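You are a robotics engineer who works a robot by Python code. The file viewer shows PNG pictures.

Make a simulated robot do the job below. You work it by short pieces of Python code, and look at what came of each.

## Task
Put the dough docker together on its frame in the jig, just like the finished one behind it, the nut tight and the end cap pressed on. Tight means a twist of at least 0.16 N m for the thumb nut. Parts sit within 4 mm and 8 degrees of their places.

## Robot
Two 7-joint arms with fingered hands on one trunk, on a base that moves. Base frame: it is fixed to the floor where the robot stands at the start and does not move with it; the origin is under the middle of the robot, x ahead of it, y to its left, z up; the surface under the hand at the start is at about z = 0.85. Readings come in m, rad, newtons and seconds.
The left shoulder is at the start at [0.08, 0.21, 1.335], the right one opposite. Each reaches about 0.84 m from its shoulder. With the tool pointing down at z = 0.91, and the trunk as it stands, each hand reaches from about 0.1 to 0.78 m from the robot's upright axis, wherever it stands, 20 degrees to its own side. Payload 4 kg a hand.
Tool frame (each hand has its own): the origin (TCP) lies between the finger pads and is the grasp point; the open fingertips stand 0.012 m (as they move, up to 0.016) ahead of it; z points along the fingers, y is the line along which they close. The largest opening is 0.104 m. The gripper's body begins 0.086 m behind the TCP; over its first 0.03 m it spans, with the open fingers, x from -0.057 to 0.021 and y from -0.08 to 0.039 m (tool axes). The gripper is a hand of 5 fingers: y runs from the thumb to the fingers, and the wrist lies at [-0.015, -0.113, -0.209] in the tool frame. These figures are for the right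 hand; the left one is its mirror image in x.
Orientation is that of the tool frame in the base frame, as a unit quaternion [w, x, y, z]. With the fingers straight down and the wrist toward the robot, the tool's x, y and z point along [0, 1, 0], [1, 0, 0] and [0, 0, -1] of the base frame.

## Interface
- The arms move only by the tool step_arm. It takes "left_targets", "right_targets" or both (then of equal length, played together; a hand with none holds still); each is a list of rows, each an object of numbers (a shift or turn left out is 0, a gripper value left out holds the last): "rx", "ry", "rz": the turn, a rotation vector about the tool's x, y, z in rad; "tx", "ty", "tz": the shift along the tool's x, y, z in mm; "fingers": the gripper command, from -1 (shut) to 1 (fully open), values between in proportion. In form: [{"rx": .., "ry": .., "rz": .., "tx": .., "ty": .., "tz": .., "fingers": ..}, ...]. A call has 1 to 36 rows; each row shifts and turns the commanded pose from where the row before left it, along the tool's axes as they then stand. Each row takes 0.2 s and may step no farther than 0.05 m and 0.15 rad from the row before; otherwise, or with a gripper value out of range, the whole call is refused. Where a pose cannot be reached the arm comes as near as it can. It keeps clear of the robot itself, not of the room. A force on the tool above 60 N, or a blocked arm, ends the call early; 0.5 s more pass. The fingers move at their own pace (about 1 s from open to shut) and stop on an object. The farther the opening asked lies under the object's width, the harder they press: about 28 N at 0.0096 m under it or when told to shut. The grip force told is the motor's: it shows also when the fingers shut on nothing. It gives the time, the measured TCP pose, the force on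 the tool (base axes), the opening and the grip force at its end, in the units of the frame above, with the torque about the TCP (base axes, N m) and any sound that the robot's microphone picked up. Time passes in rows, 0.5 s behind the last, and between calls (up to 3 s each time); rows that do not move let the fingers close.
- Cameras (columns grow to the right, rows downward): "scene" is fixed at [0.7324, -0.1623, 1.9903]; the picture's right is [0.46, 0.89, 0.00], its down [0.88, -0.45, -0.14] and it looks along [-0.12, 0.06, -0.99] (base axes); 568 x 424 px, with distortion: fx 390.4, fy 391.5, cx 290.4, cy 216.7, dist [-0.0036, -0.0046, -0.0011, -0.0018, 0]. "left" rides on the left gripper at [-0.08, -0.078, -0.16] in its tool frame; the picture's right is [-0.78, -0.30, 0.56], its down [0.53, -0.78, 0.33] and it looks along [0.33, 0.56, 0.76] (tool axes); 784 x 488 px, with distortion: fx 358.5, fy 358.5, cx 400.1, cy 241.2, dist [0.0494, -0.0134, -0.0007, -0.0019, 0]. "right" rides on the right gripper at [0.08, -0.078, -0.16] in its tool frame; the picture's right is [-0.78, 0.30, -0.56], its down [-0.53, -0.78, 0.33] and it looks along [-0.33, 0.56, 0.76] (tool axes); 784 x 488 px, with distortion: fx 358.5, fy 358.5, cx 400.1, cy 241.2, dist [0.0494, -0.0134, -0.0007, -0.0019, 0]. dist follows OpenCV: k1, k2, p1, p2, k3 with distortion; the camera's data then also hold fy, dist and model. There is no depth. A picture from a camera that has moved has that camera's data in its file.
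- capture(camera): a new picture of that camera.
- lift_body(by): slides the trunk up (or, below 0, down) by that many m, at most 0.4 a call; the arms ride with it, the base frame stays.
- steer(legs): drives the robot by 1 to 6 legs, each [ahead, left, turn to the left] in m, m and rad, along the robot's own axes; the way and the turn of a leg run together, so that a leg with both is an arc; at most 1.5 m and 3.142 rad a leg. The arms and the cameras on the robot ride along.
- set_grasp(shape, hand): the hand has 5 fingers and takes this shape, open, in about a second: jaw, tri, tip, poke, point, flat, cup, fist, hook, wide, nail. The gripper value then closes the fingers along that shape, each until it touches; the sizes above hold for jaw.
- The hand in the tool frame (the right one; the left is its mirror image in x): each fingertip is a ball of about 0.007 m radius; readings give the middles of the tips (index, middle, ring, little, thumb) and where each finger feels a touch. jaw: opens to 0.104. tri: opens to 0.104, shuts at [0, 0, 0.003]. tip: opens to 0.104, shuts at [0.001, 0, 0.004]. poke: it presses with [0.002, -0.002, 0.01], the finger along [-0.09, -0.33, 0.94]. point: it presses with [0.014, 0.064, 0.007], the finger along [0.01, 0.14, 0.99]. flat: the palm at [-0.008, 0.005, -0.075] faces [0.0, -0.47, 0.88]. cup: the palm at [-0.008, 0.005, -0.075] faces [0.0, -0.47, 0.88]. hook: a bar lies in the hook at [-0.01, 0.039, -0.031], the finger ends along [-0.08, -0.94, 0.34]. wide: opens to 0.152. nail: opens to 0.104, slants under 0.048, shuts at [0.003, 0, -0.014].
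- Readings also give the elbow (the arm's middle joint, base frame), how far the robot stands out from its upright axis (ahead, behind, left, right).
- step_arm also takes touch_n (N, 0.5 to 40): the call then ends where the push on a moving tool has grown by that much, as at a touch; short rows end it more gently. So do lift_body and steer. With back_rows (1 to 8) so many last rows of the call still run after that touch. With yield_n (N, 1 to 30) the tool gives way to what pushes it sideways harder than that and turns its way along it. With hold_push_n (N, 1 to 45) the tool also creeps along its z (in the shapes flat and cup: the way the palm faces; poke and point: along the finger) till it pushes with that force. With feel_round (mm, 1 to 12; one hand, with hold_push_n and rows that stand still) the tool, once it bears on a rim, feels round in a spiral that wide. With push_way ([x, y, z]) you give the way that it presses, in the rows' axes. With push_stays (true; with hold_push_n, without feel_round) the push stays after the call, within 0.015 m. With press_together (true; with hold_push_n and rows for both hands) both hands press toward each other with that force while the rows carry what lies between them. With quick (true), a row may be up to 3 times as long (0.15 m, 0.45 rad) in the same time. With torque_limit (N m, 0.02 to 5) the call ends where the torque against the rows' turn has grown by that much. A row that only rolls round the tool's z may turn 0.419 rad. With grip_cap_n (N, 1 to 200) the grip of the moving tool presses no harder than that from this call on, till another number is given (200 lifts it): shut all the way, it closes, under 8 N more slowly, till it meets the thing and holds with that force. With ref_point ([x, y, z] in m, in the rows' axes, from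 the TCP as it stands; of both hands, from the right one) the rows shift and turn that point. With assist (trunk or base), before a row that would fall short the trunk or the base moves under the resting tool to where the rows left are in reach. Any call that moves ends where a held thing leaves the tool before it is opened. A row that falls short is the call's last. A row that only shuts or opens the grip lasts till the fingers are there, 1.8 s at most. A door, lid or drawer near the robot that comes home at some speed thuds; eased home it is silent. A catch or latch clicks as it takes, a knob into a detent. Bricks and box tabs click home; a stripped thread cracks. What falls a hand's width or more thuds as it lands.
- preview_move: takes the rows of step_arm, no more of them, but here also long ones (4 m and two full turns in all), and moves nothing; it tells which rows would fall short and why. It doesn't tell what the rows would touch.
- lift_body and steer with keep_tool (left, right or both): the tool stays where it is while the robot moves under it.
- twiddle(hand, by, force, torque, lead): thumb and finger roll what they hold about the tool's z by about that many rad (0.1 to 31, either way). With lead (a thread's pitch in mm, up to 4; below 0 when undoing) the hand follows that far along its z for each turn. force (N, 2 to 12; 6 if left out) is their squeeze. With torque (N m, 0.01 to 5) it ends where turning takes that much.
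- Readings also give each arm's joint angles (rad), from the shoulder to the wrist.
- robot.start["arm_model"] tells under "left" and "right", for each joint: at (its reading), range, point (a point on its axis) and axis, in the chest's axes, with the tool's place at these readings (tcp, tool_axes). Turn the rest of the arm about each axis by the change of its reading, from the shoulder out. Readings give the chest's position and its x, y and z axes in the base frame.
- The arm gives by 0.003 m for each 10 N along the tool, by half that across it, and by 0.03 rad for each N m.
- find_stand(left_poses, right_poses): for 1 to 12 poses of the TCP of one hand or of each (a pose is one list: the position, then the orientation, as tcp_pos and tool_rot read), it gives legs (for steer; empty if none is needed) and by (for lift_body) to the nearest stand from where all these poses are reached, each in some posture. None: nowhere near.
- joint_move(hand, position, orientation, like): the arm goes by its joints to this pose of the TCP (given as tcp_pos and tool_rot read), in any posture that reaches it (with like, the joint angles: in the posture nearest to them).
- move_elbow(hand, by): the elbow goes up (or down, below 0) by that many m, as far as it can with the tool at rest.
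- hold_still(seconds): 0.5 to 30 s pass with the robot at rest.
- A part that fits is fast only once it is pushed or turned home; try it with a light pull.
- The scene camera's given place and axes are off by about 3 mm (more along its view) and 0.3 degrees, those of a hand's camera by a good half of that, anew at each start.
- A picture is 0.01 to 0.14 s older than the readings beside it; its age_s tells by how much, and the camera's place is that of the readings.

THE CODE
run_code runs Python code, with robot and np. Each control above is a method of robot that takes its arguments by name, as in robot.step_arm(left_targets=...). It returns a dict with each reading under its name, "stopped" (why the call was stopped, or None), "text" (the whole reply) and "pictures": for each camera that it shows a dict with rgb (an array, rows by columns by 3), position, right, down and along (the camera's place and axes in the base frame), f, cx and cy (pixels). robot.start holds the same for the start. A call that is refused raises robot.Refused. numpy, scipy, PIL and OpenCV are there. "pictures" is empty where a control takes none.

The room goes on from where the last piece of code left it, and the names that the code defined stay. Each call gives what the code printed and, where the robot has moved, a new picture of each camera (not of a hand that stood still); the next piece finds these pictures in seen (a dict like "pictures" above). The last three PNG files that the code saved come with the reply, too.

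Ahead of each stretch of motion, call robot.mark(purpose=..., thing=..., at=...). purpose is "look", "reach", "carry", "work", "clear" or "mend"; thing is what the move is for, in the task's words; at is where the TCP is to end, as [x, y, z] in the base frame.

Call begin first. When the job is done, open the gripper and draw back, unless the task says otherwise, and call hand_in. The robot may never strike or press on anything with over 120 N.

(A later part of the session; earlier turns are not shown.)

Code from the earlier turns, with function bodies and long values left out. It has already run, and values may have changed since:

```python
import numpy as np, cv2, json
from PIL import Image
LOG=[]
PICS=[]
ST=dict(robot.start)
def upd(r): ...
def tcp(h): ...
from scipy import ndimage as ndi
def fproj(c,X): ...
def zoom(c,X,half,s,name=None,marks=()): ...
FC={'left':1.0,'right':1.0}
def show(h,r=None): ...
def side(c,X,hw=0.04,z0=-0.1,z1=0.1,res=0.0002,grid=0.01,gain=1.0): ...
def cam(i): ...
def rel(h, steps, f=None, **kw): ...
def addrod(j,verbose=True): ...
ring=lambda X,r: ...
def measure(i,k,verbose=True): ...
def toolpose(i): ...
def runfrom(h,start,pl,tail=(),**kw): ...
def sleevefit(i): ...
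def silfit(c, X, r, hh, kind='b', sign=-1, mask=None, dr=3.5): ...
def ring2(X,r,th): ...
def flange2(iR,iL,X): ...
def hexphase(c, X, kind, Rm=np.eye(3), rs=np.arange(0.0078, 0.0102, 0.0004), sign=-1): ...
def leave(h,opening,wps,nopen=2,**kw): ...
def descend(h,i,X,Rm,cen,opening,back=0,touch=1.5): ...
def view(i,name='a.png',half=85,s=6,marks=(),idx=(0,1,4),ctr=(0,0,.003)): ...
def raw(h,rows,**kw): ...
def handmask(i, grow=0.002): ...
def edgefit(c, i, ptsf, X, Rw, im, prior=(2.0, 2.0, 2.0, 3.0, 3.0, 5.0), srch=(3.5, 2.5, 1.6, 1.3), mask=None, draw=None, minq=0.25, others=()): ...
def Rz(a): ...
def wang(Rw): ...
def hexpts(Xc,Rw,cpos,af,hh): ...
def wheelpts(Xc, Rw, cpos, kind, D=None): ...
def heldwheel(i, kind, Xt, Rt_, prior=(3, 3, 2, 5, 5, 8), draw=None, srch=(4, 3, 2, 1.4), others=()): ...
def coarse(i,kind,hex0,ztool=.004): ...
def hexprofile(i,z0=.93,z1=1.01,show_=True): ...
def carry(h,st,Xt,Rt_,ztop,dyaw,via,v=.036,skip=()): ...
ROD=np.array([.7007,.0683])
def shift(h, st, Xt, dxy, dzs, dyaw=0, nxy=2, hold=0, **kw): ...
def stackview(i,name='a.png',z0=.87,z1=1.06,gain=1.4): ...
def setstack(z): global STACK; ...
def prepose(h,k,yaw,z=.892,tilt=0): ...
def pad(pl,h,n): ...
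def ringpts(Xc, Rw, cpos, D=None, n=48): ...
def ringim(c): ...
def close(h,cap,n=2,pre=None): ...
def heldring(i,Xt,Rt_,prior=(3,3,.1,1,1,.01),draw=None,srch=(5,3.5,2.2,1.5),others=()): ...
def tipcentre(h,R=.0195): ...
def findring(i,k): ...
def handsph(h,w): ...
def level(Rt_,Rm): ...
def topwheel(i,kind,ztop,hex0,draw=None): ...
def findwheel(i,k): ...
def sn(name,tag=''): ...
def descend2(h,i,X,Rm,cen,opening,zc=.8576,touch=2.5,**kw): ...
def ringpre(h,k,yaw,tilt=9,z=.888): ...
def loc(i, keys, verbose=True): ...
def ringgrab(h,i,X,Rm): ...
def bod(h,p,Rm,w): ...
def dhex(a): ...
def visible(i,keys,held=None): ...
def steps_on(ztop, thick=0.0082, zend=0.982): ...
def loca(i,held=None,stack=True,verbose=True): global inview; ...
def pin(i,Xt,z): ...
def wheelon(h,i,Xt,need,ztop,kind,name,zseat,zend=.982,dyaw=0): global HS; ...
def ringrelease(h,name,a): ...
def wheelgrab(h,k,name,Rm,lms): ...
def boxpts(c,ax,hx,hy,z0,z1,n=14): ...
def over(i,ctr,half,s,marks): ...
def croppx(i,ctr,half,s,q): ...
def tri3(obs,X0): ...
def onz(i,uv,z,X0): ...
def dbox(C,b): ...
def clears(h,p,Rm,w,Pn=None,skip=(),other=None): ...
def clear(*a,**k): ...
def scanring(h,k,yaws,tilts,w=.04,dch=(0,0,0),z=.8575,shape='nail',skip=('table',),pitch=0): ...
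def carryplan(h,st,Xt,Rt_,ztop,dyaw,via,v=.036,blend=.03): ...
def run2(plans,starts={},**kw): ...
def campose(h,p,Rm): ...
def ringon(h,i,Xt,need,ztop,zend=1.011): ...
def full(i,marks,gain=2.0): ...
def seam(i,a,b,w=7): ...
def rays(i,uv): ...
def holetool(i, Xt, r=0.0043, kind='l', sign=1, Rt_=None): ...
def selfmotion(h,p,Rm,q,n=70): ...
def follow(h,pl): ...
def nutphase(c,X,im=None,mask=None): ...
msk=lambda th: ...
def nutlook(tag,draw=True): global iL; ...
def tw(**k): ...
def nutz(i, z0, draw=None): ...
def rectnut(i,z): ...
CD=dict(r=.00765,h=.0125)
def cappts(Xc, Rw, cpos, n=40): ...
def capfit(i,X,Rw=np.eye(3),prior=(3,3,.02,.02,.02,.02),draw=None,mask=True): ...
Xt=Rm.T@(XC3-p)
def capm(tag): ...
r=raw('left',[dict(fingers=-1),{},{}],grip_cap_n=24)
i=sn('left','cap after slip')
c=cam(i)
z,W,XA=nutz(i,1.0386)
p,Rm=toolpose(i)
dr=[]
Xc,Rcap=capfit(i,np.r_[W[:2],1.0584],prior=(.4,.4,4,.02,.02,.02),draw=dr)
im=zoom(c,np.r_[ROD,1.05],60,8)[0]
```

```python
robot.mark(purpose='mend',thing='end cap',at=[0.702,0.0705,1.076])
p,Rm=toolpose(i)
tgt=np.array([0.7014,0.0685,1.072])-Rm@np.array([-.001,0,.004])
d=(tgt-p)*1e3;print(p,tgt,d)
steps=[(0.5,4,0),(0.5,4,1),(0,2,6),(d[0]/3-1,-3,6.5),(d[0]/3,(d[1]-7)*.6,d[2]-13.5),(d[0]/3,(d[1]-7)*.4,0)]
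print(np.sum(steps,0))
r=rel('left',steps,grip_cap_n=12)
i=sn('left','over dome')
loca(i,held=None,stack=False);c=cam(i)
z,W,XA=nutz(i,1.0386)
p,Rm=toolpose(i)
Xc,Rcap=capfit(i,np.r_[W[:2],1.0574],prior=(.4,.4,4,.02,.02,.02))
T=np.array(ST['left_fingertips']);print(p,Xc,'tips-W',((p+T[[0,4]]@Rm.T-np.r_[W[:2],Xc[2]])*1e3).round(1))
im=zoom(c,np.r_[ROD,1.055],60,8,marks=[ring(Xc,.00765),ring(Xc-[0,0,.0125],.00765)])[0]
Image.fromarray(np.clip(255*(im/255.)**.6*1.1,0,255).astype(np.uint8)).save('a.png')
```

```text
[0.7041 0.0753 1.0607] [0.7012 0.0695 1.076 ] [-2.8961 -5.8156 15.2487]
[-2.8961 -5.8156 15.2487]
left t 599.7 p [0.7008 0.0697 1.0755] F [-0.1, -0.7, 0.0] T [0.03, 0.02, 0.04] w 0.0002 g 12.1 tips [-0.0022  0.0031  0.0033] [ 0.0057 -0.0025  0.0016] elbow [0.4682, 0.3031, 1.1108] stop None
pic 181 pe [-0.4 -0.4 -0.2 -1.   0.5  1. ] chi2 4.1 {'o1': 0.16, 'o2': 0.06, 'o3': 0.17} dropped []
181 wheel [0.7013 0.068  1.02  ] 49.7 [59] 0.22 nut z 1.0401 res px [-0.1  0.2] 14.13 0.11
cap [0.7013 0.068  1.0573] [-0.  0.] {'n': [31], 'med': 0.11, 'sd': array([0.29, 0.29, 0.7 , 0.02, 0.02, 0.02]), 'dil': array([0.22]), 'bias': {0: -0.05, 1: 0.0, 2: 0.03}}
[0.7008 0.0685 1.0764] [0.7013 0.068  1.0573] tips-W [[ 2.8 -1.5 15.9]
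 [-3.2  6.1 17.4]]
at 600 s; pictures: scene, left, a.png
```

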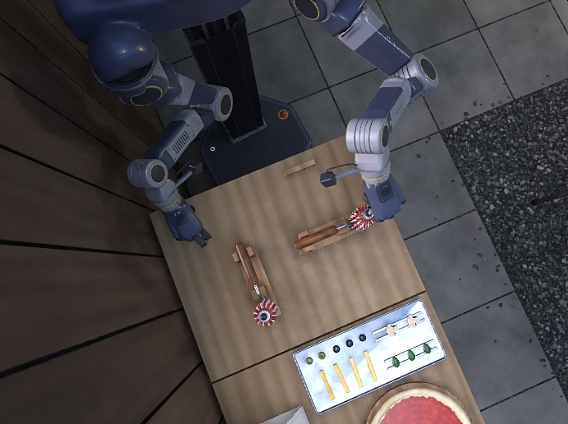

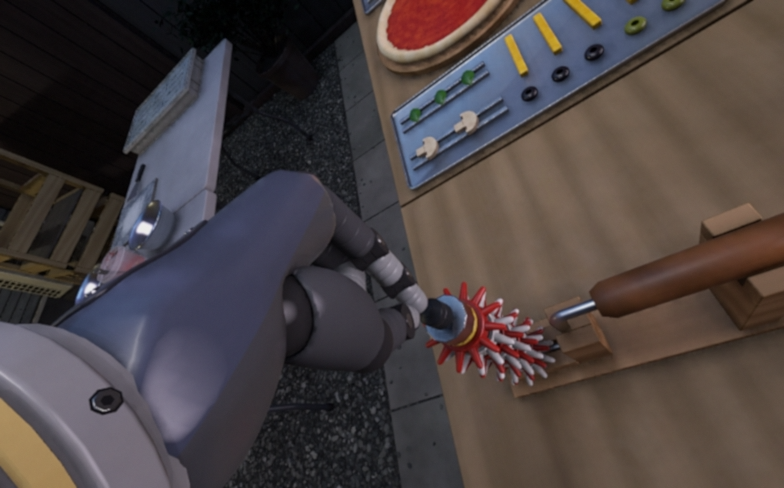

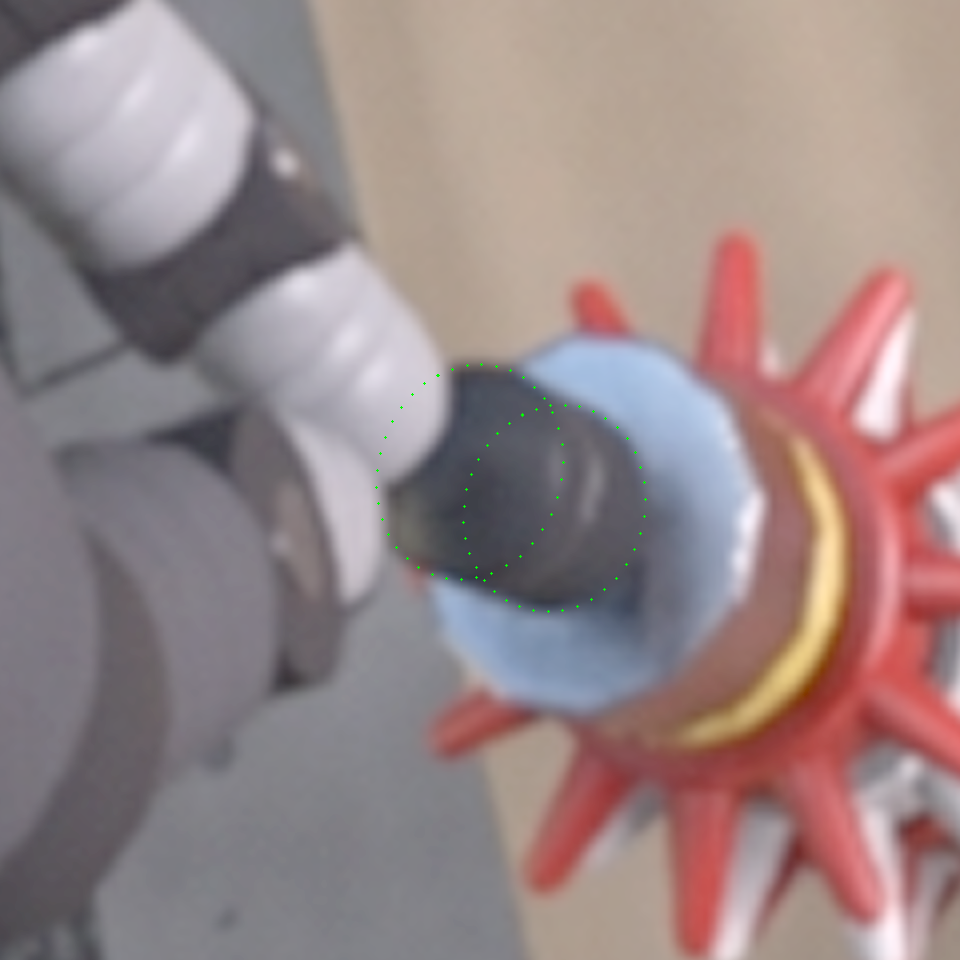

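```python
robot.mark(purpose='work',thing='end cap',at=[0.701,0.070,1.069])
r=robot.set_grasp(shape='poke',hand='left');upd(r);LOG.append(r);FC['left']=1;show('left')
print(ST['left_fingertips'])
i=sn('left','poke')
loca(i,held=None,stack=False);c=cam(i)
z,W,XA=nutz(i,1.0386)
p,Rm=toolpose(i)
Xc,Rcap=capfit(i,np.r_[W[:2],1.0574],prior=(.4,.4,4,.02,.02,.02))
T=np.array(ST['left_fingertips']);print(p,Xc,'tips-W',((p+T@Rm.T-np.r_[W[:2],Xc[2]])*1e3).round(1))
im=zoom(c,np.r_[ROD,1.06],70,7,marks=[ring(Xc,.00765),ring(Xc-[0,0,.0125],.00765),ring(p+Rm@T[0],.007)])[0]
Image.fromarray(np.clip(255*(im/255.)**.6*1.1,0,255).astype(np.uint8)).save('a.png')
```

```text
left t 601.3 p [0.7007 0.0701 1.0755] F [-0.1, 0.0, 0.6] T [0.01, -0.01, 0.04] w 0.0002 g 0.0 tips [-0.0016  0.0053  0.0037] [-0.0108 -0.0004 -0.0373] elbow [0.4682, 0.3031, 1.1108] stop None
[[-0.0016, 0.0053, 0.0037], [0.0093, -0.0034, -0.0425], [0.0246, -0.0072, -0.0498], [0.0369, -0.0091, -0.0569], [-0.0108, -0.0004, -0.0373]]
pic 182 pe [-0.  -0.5 -0.3 -1.3 -0.3  0.7] chi2 3.0 {'o1': 0.09, 'o2': 0.04, 'o3': 0.11} dropped []
182 wheel [0.7012 0.0687 1.02  ] 49.4 [53] 0.22 nut z 1.04 res px [ 0.  -0.1] 14.13 0.07
cap [0.7011 0.0687 1.056 ] [ 0. -0.] {'n': [25], 'med': 0.29, 'sd': array([0.29, 0.29, 0.68, 0.02, 0.02, 0.02]), 'dil': array([0.04]), 'bias': {0: -0.32, 1: -0.03, 2: -0.18}}
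[0.7006 0.0684 1.0762] [0.7011 0.0687 1.056 ] tips-W [[  4.9  -1.6  16.7]
 [ -5.9   9.   62.5]
 [-10.7  24.1  69.6]
 [-13.4  36.3  76.6]
 [ -1.8 -11.   57.5]]
at 601 s; pictures: scene, a.png
```

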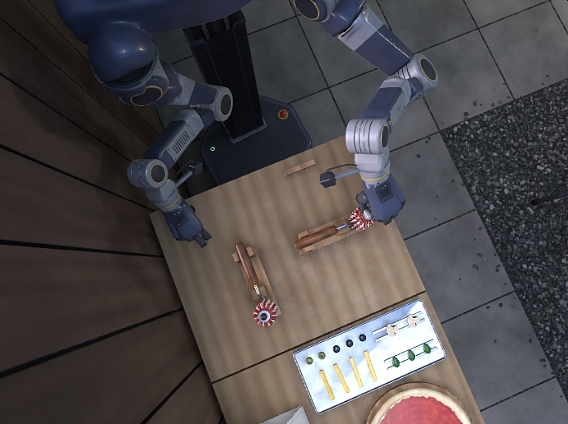

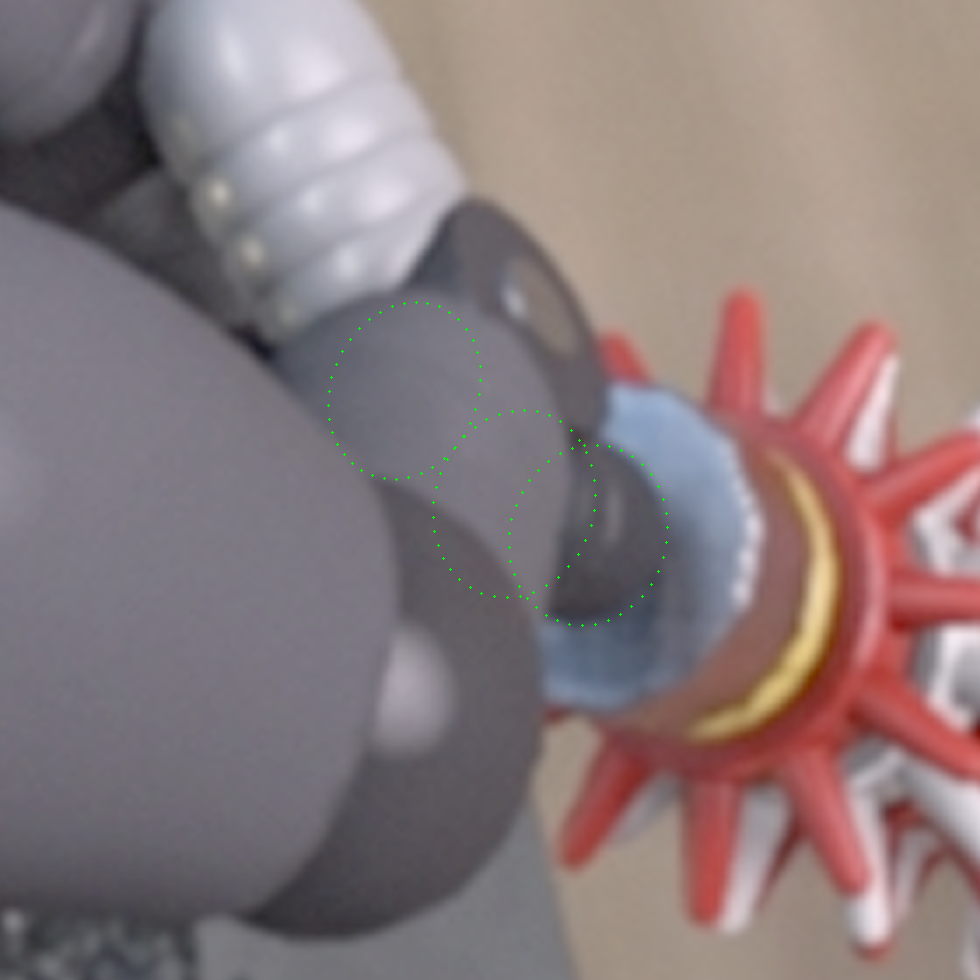

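```python
r=rel('left',[(-2.4,.8,-1),(-2.2,.8,-1.5),(0,0,-1.2),(0,0,-1),(0,0,-1),(0,0,-1),(0,0,-1),(0,0,-1)],touch_n=3,grip_cap_n=200)
def pokem(tag):
    i=sn('left',tag)
    loca(i,held=None,stack=False);c=cam(i)
    z,W,XA=nutz(i,1.0386)
    p,Rm=toolpose(i)
    T=np.array(ST['left_fingertips']);B=p+Rm@T[0];print('p',p,'ball',B,'ball-W',((B-W)*1e3)[:2].round(1),'ball-ROD',((B[:2]-[.7013,.0684])*1e3).round(1))
    im=zoom(c,np.r_[ROD,1.06],70,7,marks=[ring(np.r_[W[:2],1.0448],.00765),ring(B,.007)])[0]
    Image.fromarray(np.clip(255*(im/255.)**.6*1.1,0,255).astype(np.uint8)).save('a.png')
    return i
i=pokem('poke touch')
```

```text
left t 603.1 p [0.6974 0.0707 1.071 ] F [-0.2, 0.4, -0.1] T [-0.01, 0.02, 0.01] w 0.0002 g 0.1 tips [-0.0025 -0.0015  0.0015] [-0.0054 -0.0029 -0.0404] elbow [0.4616, 0.3009, 1.1063] stop stopped in row 7 (left hand): the force on the tool changed by as much as was asked; the commanded pose now lies on the row's line, as far along as the tool got
pic 183 pe [-0.5 -0.3  0.  -0.4  1.   1. ] chi2 2.9 {'o1': 0.12, 'o2': 0.07, 'o3': 0.08} dropped []
183 wheel [0.7008 0.0686 1.02  ] 49.5 [57] 0.27 nut z 1.0401 res px [ 0.  -0.1] 14.09 0.08
p [0.6965 0.0697 1.071 ] ball [0.6952 0.0671 1.0695] ball-W [-5.6 -1.5] ball-ROD [-6.1 -1.3]
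at 603 s; pictures: scene, left, a.png
```

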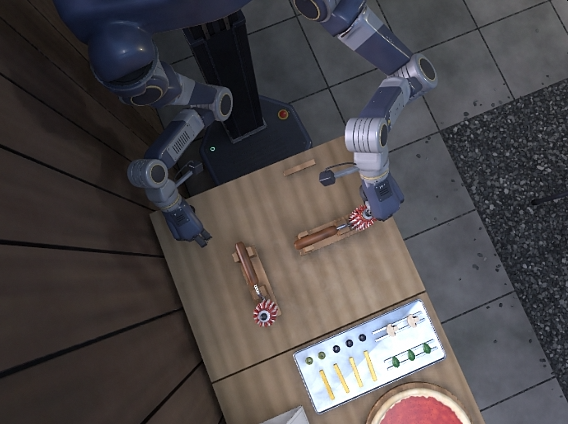

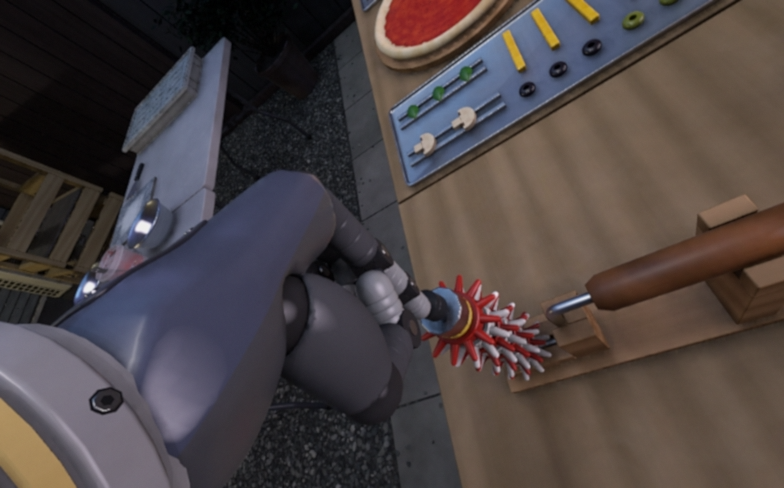

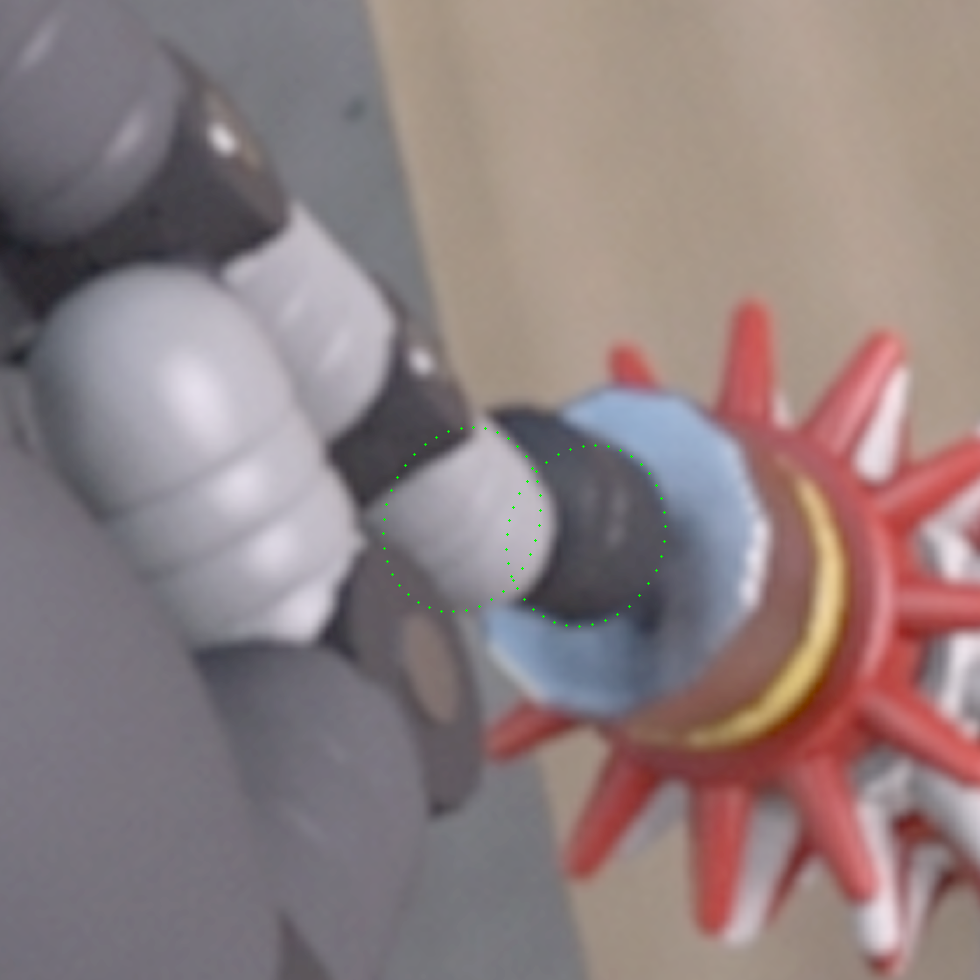

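```python
r=rel('left',[(2.6,.7,.3),(2.4,.7,0),(0,0,-.8),(0,0,-.8),(0,0,-.8),(0,0,-.8),(0,0,-.8),(0,0,-.8)],touch_n=3)
i=pokem('poke touch2')
```

```text
left t 604.8 p [0.7014 0.0728 1.0716] F [-0.6, -0.4, 1.3] T [-0.01, 0.02, 0.02] w 0.0002 g 0.1 tips [-0.002  -0.0002  0.0029] [-0.0054 -0.0029 -0.0404] elbow [0.4641, 0.3018, 1.107] stop stopped in row 6 (left hand): the force on the tool changed by as much as was asked; the commanded pose now lies on the row's line, as far along as the tool got
    {'left_touch': [[-0.0055, 0.004, 0.0107], None, None, None, None]}
pic 184 pe [ 0.5  0.3  0.   0.7 -1.  -0.5] chi2 2.5 {'o1': 0.12, 'o2': 0.02, 'o3': 0.07} dropped []
184 wheel [0.7014 0.0692 1.02  ] 49.5 [59] 0.23 nut z 1.0402 res px [-0.1  0.2] 14.12 0.09
p [0.7004 0.0709 1.0721] ball [0.7004 0.0689 1.0692] ball-W [-1.  -0.3] ball-ROD [-0.9  0.5]
at 605 s; pictures: scene, left, a.png
```

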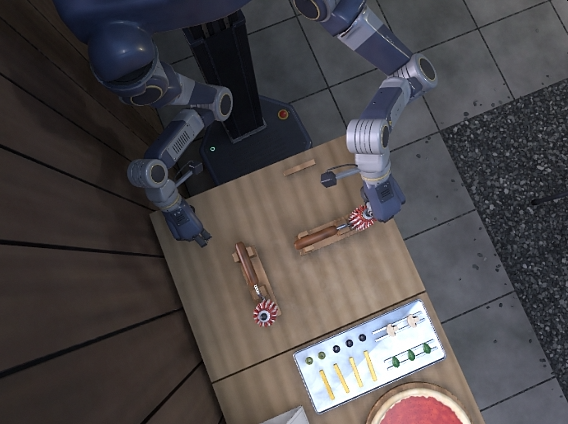

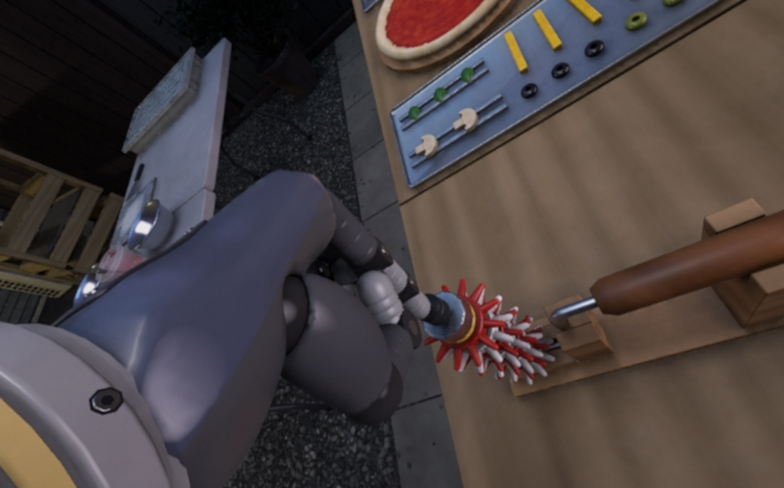

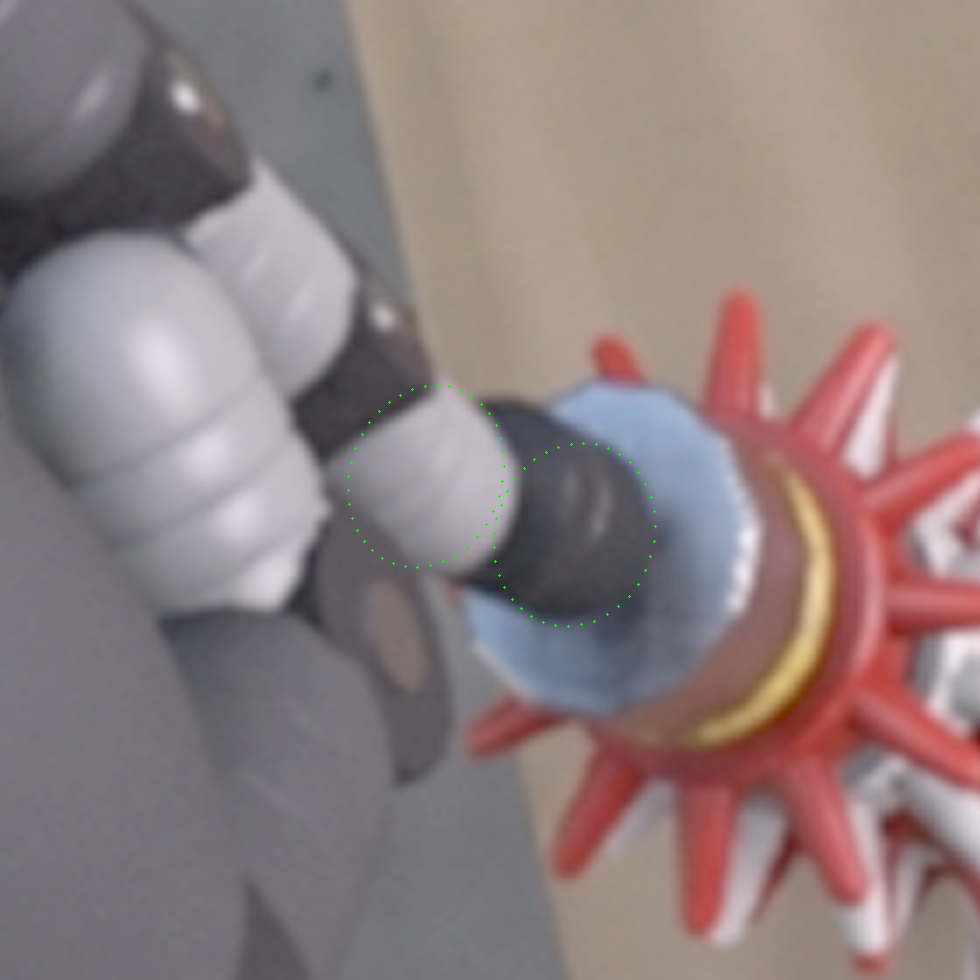

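```python
_,Rm=tcp('left');way=(Rm.T@np.array([0,0,-1.])).tolist()
r=raw('left',[{}]*8,hold_push_n=20,push_way=way)
print(r['text'][-700:])
i=pokem('pressed 20')
def capz(i):
    c=cam(i);z,W,XA=nutz(i,1.0386)
    # lower rim of the cap on the side toward the camera
    v=np.r_[W[:2],1.045]-c['position'];vh=v.copy();vh[2]=0;vh/=np.linalg.norm(vh);sd=np.cross([0,0,1.],vh)
    zs=np.arange(1.036,1.052,.0001);im=ringim(c);out=[]
    for a in np.radians(np.arange(-50,51,10)):
        u=-vh*np.cos(a)+sd*np.sin(a);G=np.r_[XA[:2]*0+W[:2],0]+u*CD['r']+zs[:,None]*np.array([0,0,1.]);uv=fproj(c,G)
        I=cv2.remap(im,uv[None,:,0].astype(np.float32),uv[None,:,1].astype(np.float32),cv2.INTER_CUBIC)[0]
        g=ndi.gaussian_filter1d(I,3,order=1);out.append((zs[g.argmax()]-z,g.max()))
    out=np.array(out);print(i,'rim above nut mm',(out[:,0]*1e3).round(1),'med',np.median(out[:,0]*1e3).round(2));return out
for j in (179,181,183,184,i):capz(j)
```

```text
left t 606.9 p [0.7026 0.0725 1.0691] F [0.8, -1.3, 19.2] T [-0.09, -0.08, -0.04] w 0.0002 g 0.0 tips [-0.002  -0.0002  0.0029] [-0.0054 -0.0029 -0.0404] elbow [0.46, 0.3025, 1.1016] stop None
    {'left_touch': [[-0.0035, 0.0045, 0.0108], None, None, None, None]}
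11, -0.04, 0.13]
right_ft_torque: [0.01, 0.02, 0.0]
right_width: 0.0495
right_grip_force: 0.0
right_shape: tri
right_fingertips: [[0.0091, 0.032, 0.0041], [-0.0089, 0.0323, 0.0045], [-0.025, -0.0062, -0.0547], [-0.0351, -0.0095, -0.0621], [-0.0016, -0.0328, 0.0027]]
right_joint angles: [-1.541, 0.339, 2.271, 2.264, 0.271, -1.553, -0.813]
right_elbow: [0.2307, -0.1501, 0.9665]
left joints allow a turn about the tool's z of: [3.316, -2.443]
trunk travel left (down, up): [-0.622, 0.218]
robot x, y, heading: [0.1594, -0.0519, -0.0]
stands out: [0.581, 0.27, 0.429, 0.355]
chest position: [0.1624, -0.0521, 1.2463]
chest axes: [[1.0, -0.0011, 0.0001], [0.0011, 1.0, 0.0003], [-0.0001, -0.0003, 1.0]]
pic 185 pe [-0.1 -0.1 -0.1 -0.2  0.1  0.2] chi2 0.5 {'o1': 0.04, 'o2': 0.07, 'o3': 0.09} dropped []
185 wheel [0.7015 0.0691 1.02  ] 49.2 [57] 0.2 nut z 1.0401 res px [-0.1  0.2] 14.12 0.09
p [0.7024 0.0705 1.0696] ball [0.7024 0.0685 1.0667] ball-W [ 0.9 -0.7] ball-ROD [1.1 0.1]
179 wheel [0.7013 0.0685 1.02  ] 47.0 [51] 0.24 nut z 1.0402 res px [ 0.2 -0.4] 14.09 0.07
179 rim above nut mm [ 6.2  6.5 -0.4 -0.6 -3.3  4.5  3.6  1.6 10.4 10.3  5.4] med 4.51
181 wheel [0.7013 0.068  1.02  ] 49.7 [59] 0.22 nut z 1.0401 res px [-0.1  0.2] 14.13 0.11
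181 rim above nut mm [ 4.5  4.4 -3.1 -0.7 -3.3 -3.   1.5  0.2 -1.  -3.4  5.4] med -0.72
183 wheel [0.7008 0.0686 1.02  ] 49.5 [57] 0.27 nut z 1.0401 res px [ 0.  -0.1] 14.09 0.08
183 rim above nut mm [ 4.3  4.4 -2.2 -3.4 -2.6 -3.6  1.7  0.1 -1.  -2.4  4.8] med -0.98
184 wheel [0.7014 0.0692 1.02  ] 49.5 [59] 0.23 nut z 1.0402 res px [-0.1  0.2] 14.12 0.09
184 rim above nut mm [ 4.7  5.4 -0.4  2.  -3.5  4.3  2.9  1.7 -0.3 -0.3  6.6] med 1.97
185 wheel [0.7015 0.0691 1.02  ] 49.2 [57] 0.2 nut z 1.0401 res px [-0.1  0.2] 14.12 0.09
185 rim above nut mm [ 4.3  4.4 -1.9  0.1  2.6 -1.8  1.6 -0.2 -2.1 -2.   4.7] med 0.12
at 607 s; pictures: scene, a.png
```

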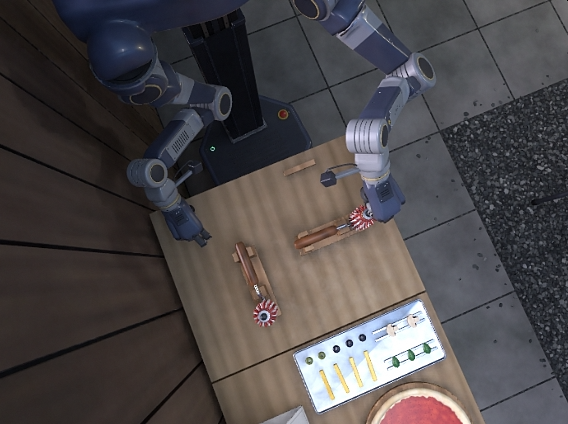

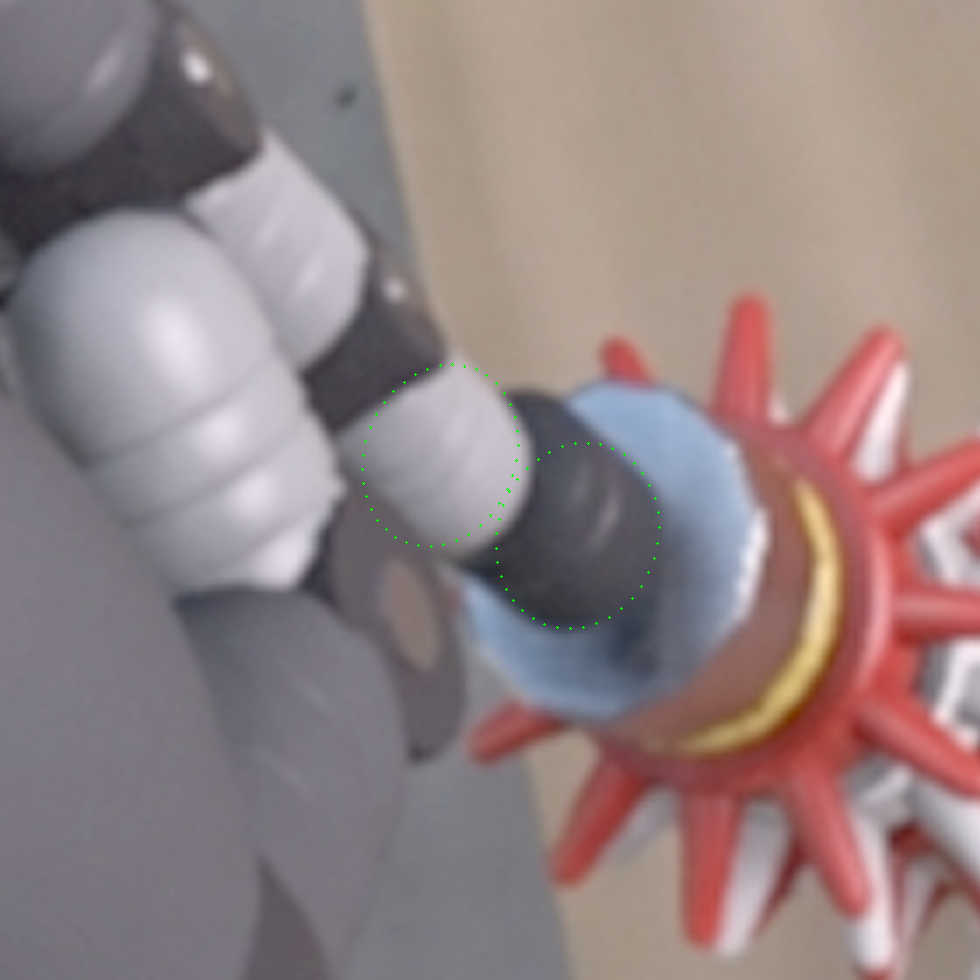

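```python
for rr in LOG[-5:]:
    print([l for l in rr['text'].split('\n') if not l.startswith(('left','right','chest','trunk','robot','stands'))], [k for k in rr if 'sound' in k or 'hear' in k])
print([ (j,[l for l in rr['text'].split('\n') if 'sound' in l.lower() or 'heard' in l.lower() or 'click' in l.lower()]) for j,rr in enumerate(LOG) if 'sound' in rr['text'].lower() or 'click' in rr['text'].lower() or 'heard' in rr['text'].lower()])
ims=[]
for j in (179,181,183,184,185):
    c=cam(j);z,W,XA=nutz(j,1.0386)
    s=side(c,np.r_[W[:2],1.04],.018,-.022,.04,.0001,.005,1.0).astype(float)
    ims.append(np.clip(255*(s/255)**.6*1.15,0,255).astype(np.uint8))
Image.fromarray(np.hstack(ims)).save('a.png')
print([(j,P.get('tag'),P['name']) for j,P in enumerate(PICS)][-40:] if isinstance(PICS[0],dict) else type(PICS[0]))
```

```text
['time: 599.7'] []
['time: 601.3'] []
['time: 603.1', "stopped in row 7 (left hand): the force on the tool changed by as much as was asked; the commanded pose now lies on the row's line, as far along as the tool got"] []
['time: 604.8', "stopped in row 6 (left hand): the force on the tool changed by as much as was asked; the commanded pose now lies on the row's line, as far along as the tool got"] []
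['time: 606.9'] []
[(11, ['heard: thud'])]
179 wheel [0.7013 0.0685 1.02  ] 47.0 [51] 0.24 nut z 1.0402 res px [ 0.2 -0.4] 14.09 0.07
181 wheel [0.7013 0.068  1.02  ] 49.7 [59] 0.22 nut z 1.0401 res px [-0.1  0.2] 14.13 0.11
183 wheel [0.7008 0.0686 1.02  ] 49.5 [57] 0.27 nut z 1.0401 res px [ 0.  -0.1] 14.09 0.08
184 wheel [0.7014 0.0692 1.02  ] 49.5 [59] 0.23 nut z 1.0402 res px [-0.1  0.2] 14.12 0.09
185 wheel [0.7015 0.0691 1.02  ] 49.2 [57] 0.2 nut z 1.0401 res px [-0.1  0.2] 14.12 0.09
[(146, 'r_d on hex', 'right'), (147, 'r_d released', 'right'), (148, 'wash1 pre', 'right'), (149, 'wash1 at', 'right'), (150, 'wash1 gripped', 'right'), (151, 'wash1 over rod', 'right'), (152, 'wash1 near rod', 'right'), (153, 'wash1 on rod', 'right'), (154, 'wash1 released', 'right'), (155, 'parked', 'right'), (156, 'after steer', 'left'), (157, 'nut pre', 'left'), (158, 'nut at', 'left'), (159, 'nut gripped', 'left'), (160, 'nut over rod', 'left'), (161, 'nut on rod', 'left'), (162, 'nut on rod 2', 'left'), (163, 'nut pressed', 'left'), (164, 'nut started', 'left'), (165, 'nut lower', 'left'), (166, 'nut twiddled', 'left'), (167, 'nut twiddled 2', 'left'), (168, 'nut twiddled 3', 'left'), (169, 'nut firm grip', 'left'), (170, 'nut tightened', 'left'), (171, 'nut released', 'left'), (172, 'cap pre', 'left'), (173, 'cap at', 'left'), (174, 'cap gripped', 'left'), (175, 'cap over rod', 'left'), (176, 'cap pre', 'left'), (177, 'cap low', 'left'), (178, 'cap low2', 'left'), (179, 'cap touch', 'left'), (180, 'cap after slip', 'left'), (181, 'over dome', 'left'), (182, 'poke', 'left'), (183, 'poke touch', 'left'), (184, 'poke touch2', 'left'), (185, 'pressed 20', 'left')]
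at 607 s; pictures: a.png
```

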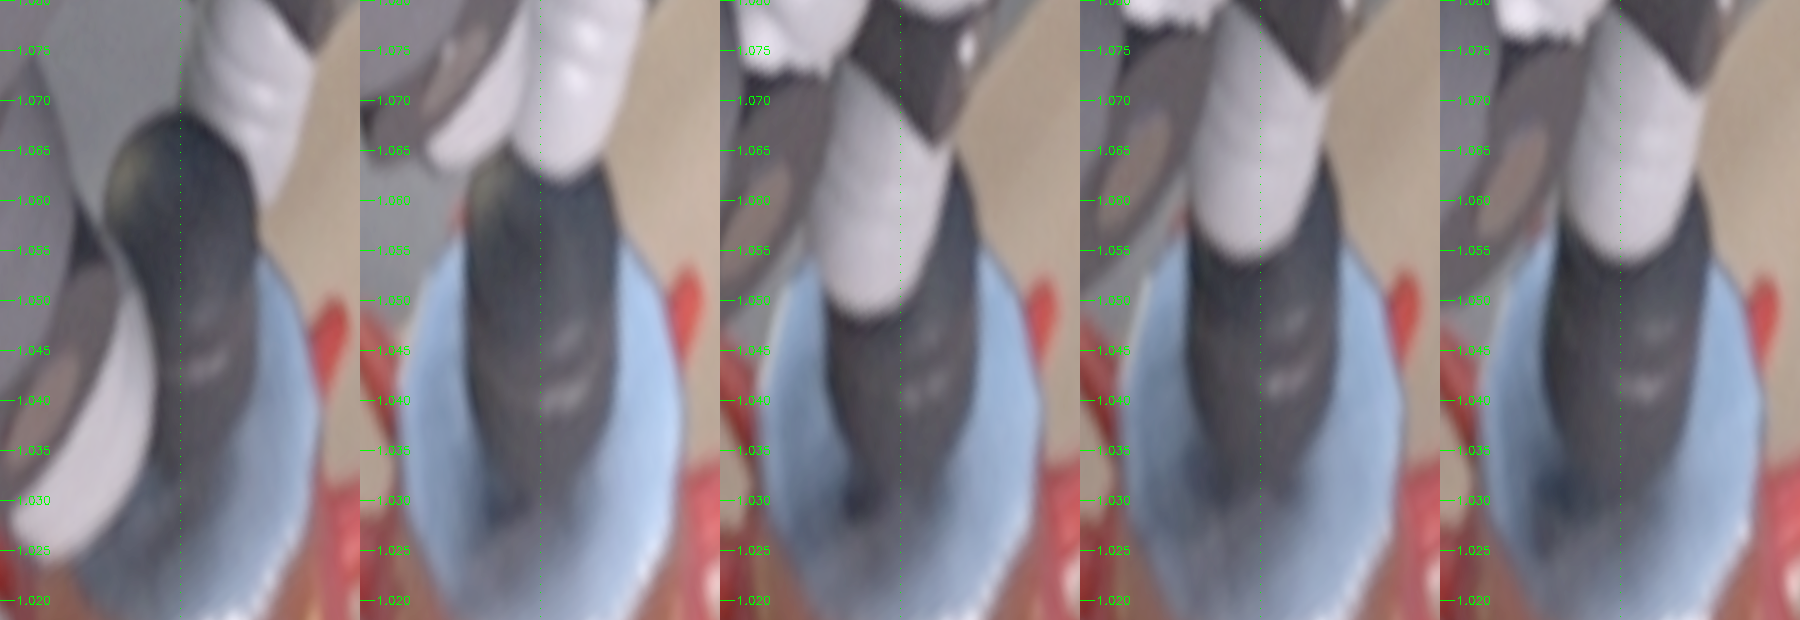

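```python
print([l for l in LOG[-1]['text'].split('\n') if l.startswith('left')])
def capfit2(j,z0=1.057,draw=None,prior=(1,1,1.5,6,6,.02)):
    c=cam(j);z,W,XA=nutz(j,1.0386)
    m=handmask(j,.0005).copy()
    # leave out the part of the rim that lies in the shadow on the nut
    Xc,R_,info=edgefit(c,j,cappts,np.r_[W[:2],z0],np.eye(3),ringim(c),prior=prior,mask=m,minq=.3,draw=draw,srch=(4,3,2,1.4))
    ax=R_[:,2];print(j,'cap-W',((Xc-W)*1e3)[:2].round(2),'z',Xc[2].round(4),'axis lean deg',np.degrees(ax[:2]).round(1),'bottom-W',((Xc-ax*.0125-W)*1e3)[:2].round(2),info);return Xc,R_
dr=[]
for j in (181,184,185):capfit2(j,draw=dr)
Image.fromarray(np.hstack([d[200:640,200:640] for d in dr])).resize((1980,660)).save('a.png')
print(CD)
```

```text
['left_tcp_pos: [0.7026, 0.0725, 1.0691]', 'left_tool_rot: [0.024, 0.691, 0.723, 0.015]', 'left_ft_force: [0.8, -1.3, 19.2]', 'left_mean force: [0.83, 0.22, 17.27]', 'left_ft_torque: [-0.09, -0.08, -0.04]', 'left_width: 0.0002', 'left_grip_force: 0.0', 'left_shape: poke', 'left_fingertips: [[-0.002, -0.0002, 0.0029], [0.0091, -0.0034, -0.0465], [0.0249, -0.0072, -0.0548], [0.0365, -0.0088, -0.0623], [-0.0054, -0.0029, -0.0404]]', 'left_touch: [[-0.0035, 0.0045, 0.0108], -, -, -, -]', 'left_joint angles: [0.522, 1.101, -1.035, 1.791, 0.555, -1.714, 0.843]', 'left_elbow: [0.46, 0.3025, 1.1016]', "left joints allow a turn about the tool's z of: [3.316, -2.443]"]
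181 wheel [0.7013 0.068  1.02  ] 49.7 [59] 0.22 nut z 1.0401 res px [-0.1  0.2] 14.13 0.11
181 cap-W [-0.   -0.14] z 1.0571 axis lean deg [-0.5 -0.9] bottom-W [0.12 0.05] {'n': [30], 'med': 0.15, 'sd': array([0.53, 0.54, 1.14, 2.57, 2.31, 0.02]), 'dil': array([0.25]), 'bias': {0: -0.02, 1: 0.04, 2: 0.0}}
184 wheel [0.7014 0.0692 1.02  ] 49.5 [59] 0.23 nut z 1.0402 res px [-0.1  0.2] 14.12 0.09
184 cap-W [ 0.46 -0.02] z 1.0585 axis lean deg [ 1.3 -0.1] bottom-W [0.16 0.  ] {'n': [24], 'med': 0.12, 'sd': array([0.83, 0.79, 2.07, 3.31, 3.11, 0.02]), 'dil': array([0.3]), 'bias': {0: -0.19, 1: -0.01, 2: 0.11}}
185 wheel [0.7015 0.0691 1.02  ] 49.2 [57] 0.2 nut z 1.0401 res px [-0.1  0.2] 14.12 0.09
185 cap-W [ 1.43 -0.73] z 1.0575 axis lean deg [10.3 -2.1] bottom-W [-0.81 -0.27] {'n': [22], 'med': 0.12, 'sd': array([1.01, 0.87, 1.61, 3.73, 5.13, 0.02]), 'dil': array([0.24]), 'bias': {0: -0.08, 1: 0.01, 2: -0.03}}
{'r': 0.00765, 'h': 0.0125}
at 607 s; pictures: a.png
```

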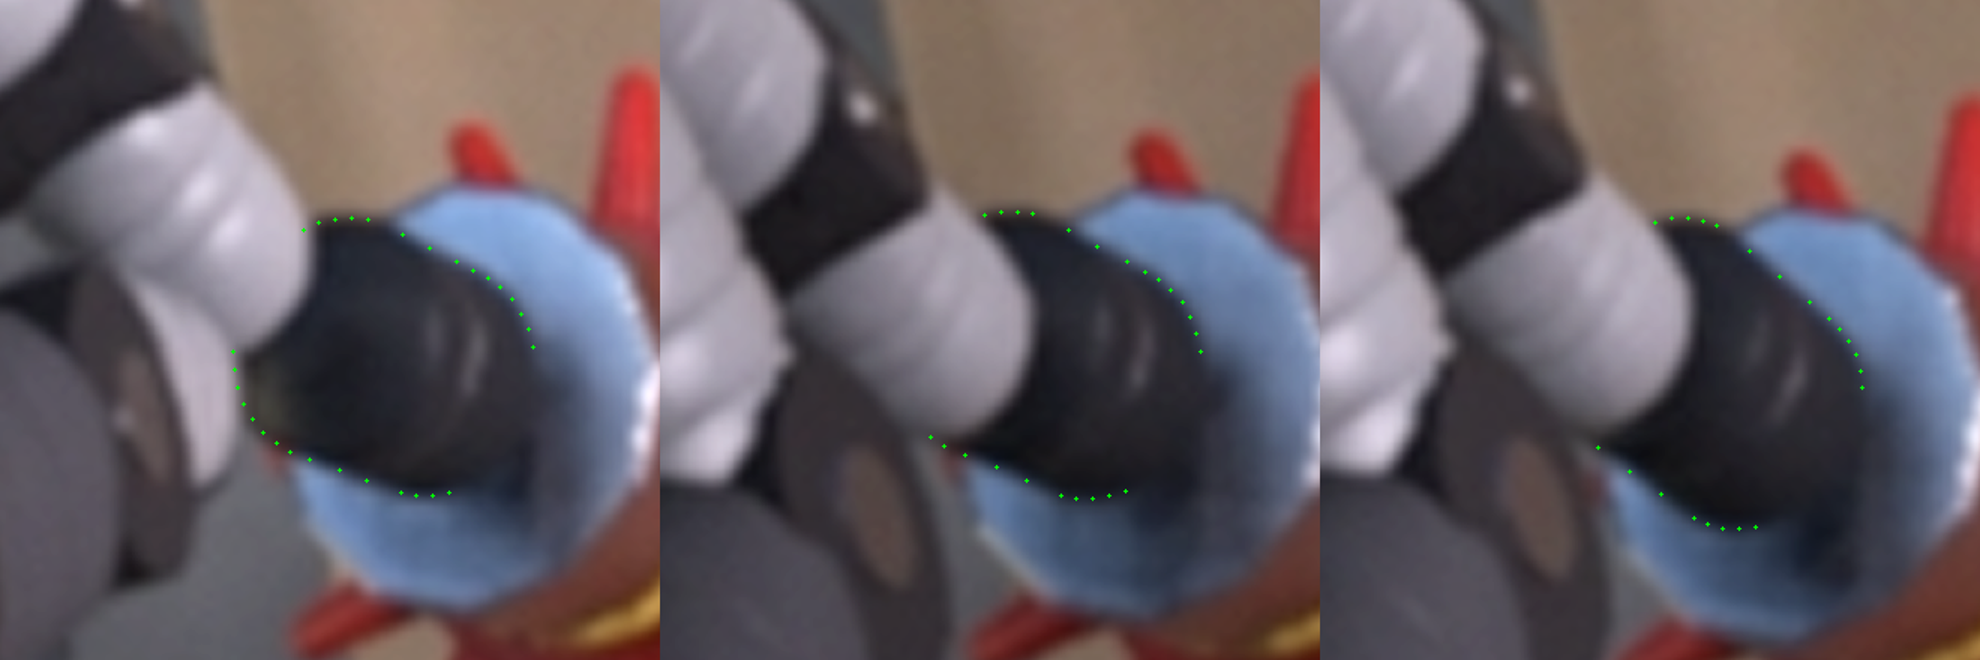

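```python
_,Rm=tcp('left');way=(Rm.T@np.array([0,0,-1.])).tolist()
r=rel('left',[(-.5,.15,0)]*4+[(0,0,0)]*3,hold_push_n=20,push_way=way)
print([l for l in r['text'].split('\n') if not l.startswith(('left','right','chest','trunk','robot','stands')) or 'left_mean' in l])
i=pokem('pressed level')
dr=[];capfit2(i,draw=dr)
ims=[]
for j in (181,185,i):
    c=cam(j);z,W,XA=nutz(j,1.0386)
    s=side(c,np.r_[W[:2],1.04],.018,-.022,.04,.0001,.005,1.0).astype(float)
    ims.append(np.clip(255*(s/255)**.6*1.15,0,255).astype(np.uint8))
Image.fromarray(np.hstack(ims)).save('b.png')
```

```text
left t 610.2 p [0.7034 0.0726 1.0687] F [4.7, 1.0, 20.3] T [-0.11, -0.03, 0.03] w 0.0002 g 0.0 tips [-0.0028 -0.0052  0.001 ] [-0.0054 -0.0029 -0.0404] elbow [0.461, 0.3039, 1.0999] stop None
    {'left_mean force': [5.08, 0.42, 19.68], 'left_touch': [[-0.0059, -0.0017, 0.0086], None, None, None, None], 'right_mean force': [-0.05, 0.03, -0.22], 'heard': 'snap'}
['time: 610.2', 'left_mean force: [5.08, 0.42, 19.68]', 'heard: snap']
pic 186 pe [-0.2 -0.3 -0.1 -0.8  0.3  0.4] chi2 0.9 {'o1': 0.03, 'o2': 0.05, 'o3': 0.02} dropped []
186 wheel [0.6982 0.0694 1.02  ] 50.1 [56] 0.24 nut z 1.0396 res px [ 0.2 -0.4] 14.14 0.08
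p [0.7018 0.0721 1.0685] ball [0.6968 0.069  1.0673] ball-W [-1.3 -0.4] ball-ROD [-4.5  0.6]
186 wheel [0.6982 0.0694 1.02  ] 50.1 [56] 0.24 nut z 1.0396 res px [ 0.2 -0.4] 14.14 0.08
186 cap-W [-0.38 -0.26] z 1.0567 axis lean deg [ 1.5 -0.2] bottom-W [-0.7  -0.21] {'n': [24], 'med': 0.13, 'sd': array([0.6 , 0.62, 1.27, 3.38, 3.1 , 0.02]), 'dil': array([0.24]), 'bias': {0: 0.05, 1: 0.03, 2: -0.2}}
181 wheel [0.7013 0.068  1.02  ] 49.7 [59] 0.22 nut z 1.0401 res px [-0.1  0.2] 14.13 0.11
185 wheel [0.7015 0.0691 1.02  ] 49.2 [57] 0.2 nut z 1.0401 res px [-0.1  0.2] 14.12 0.09
186 wheel [0.6982 0.0694 1.02  ] 50.1 [56] 0.24 nut z 1.0396 res px [ 0.2 -0.4] 14.14 0.08
at 610 s; pictures: scene, a.png, b.png
```

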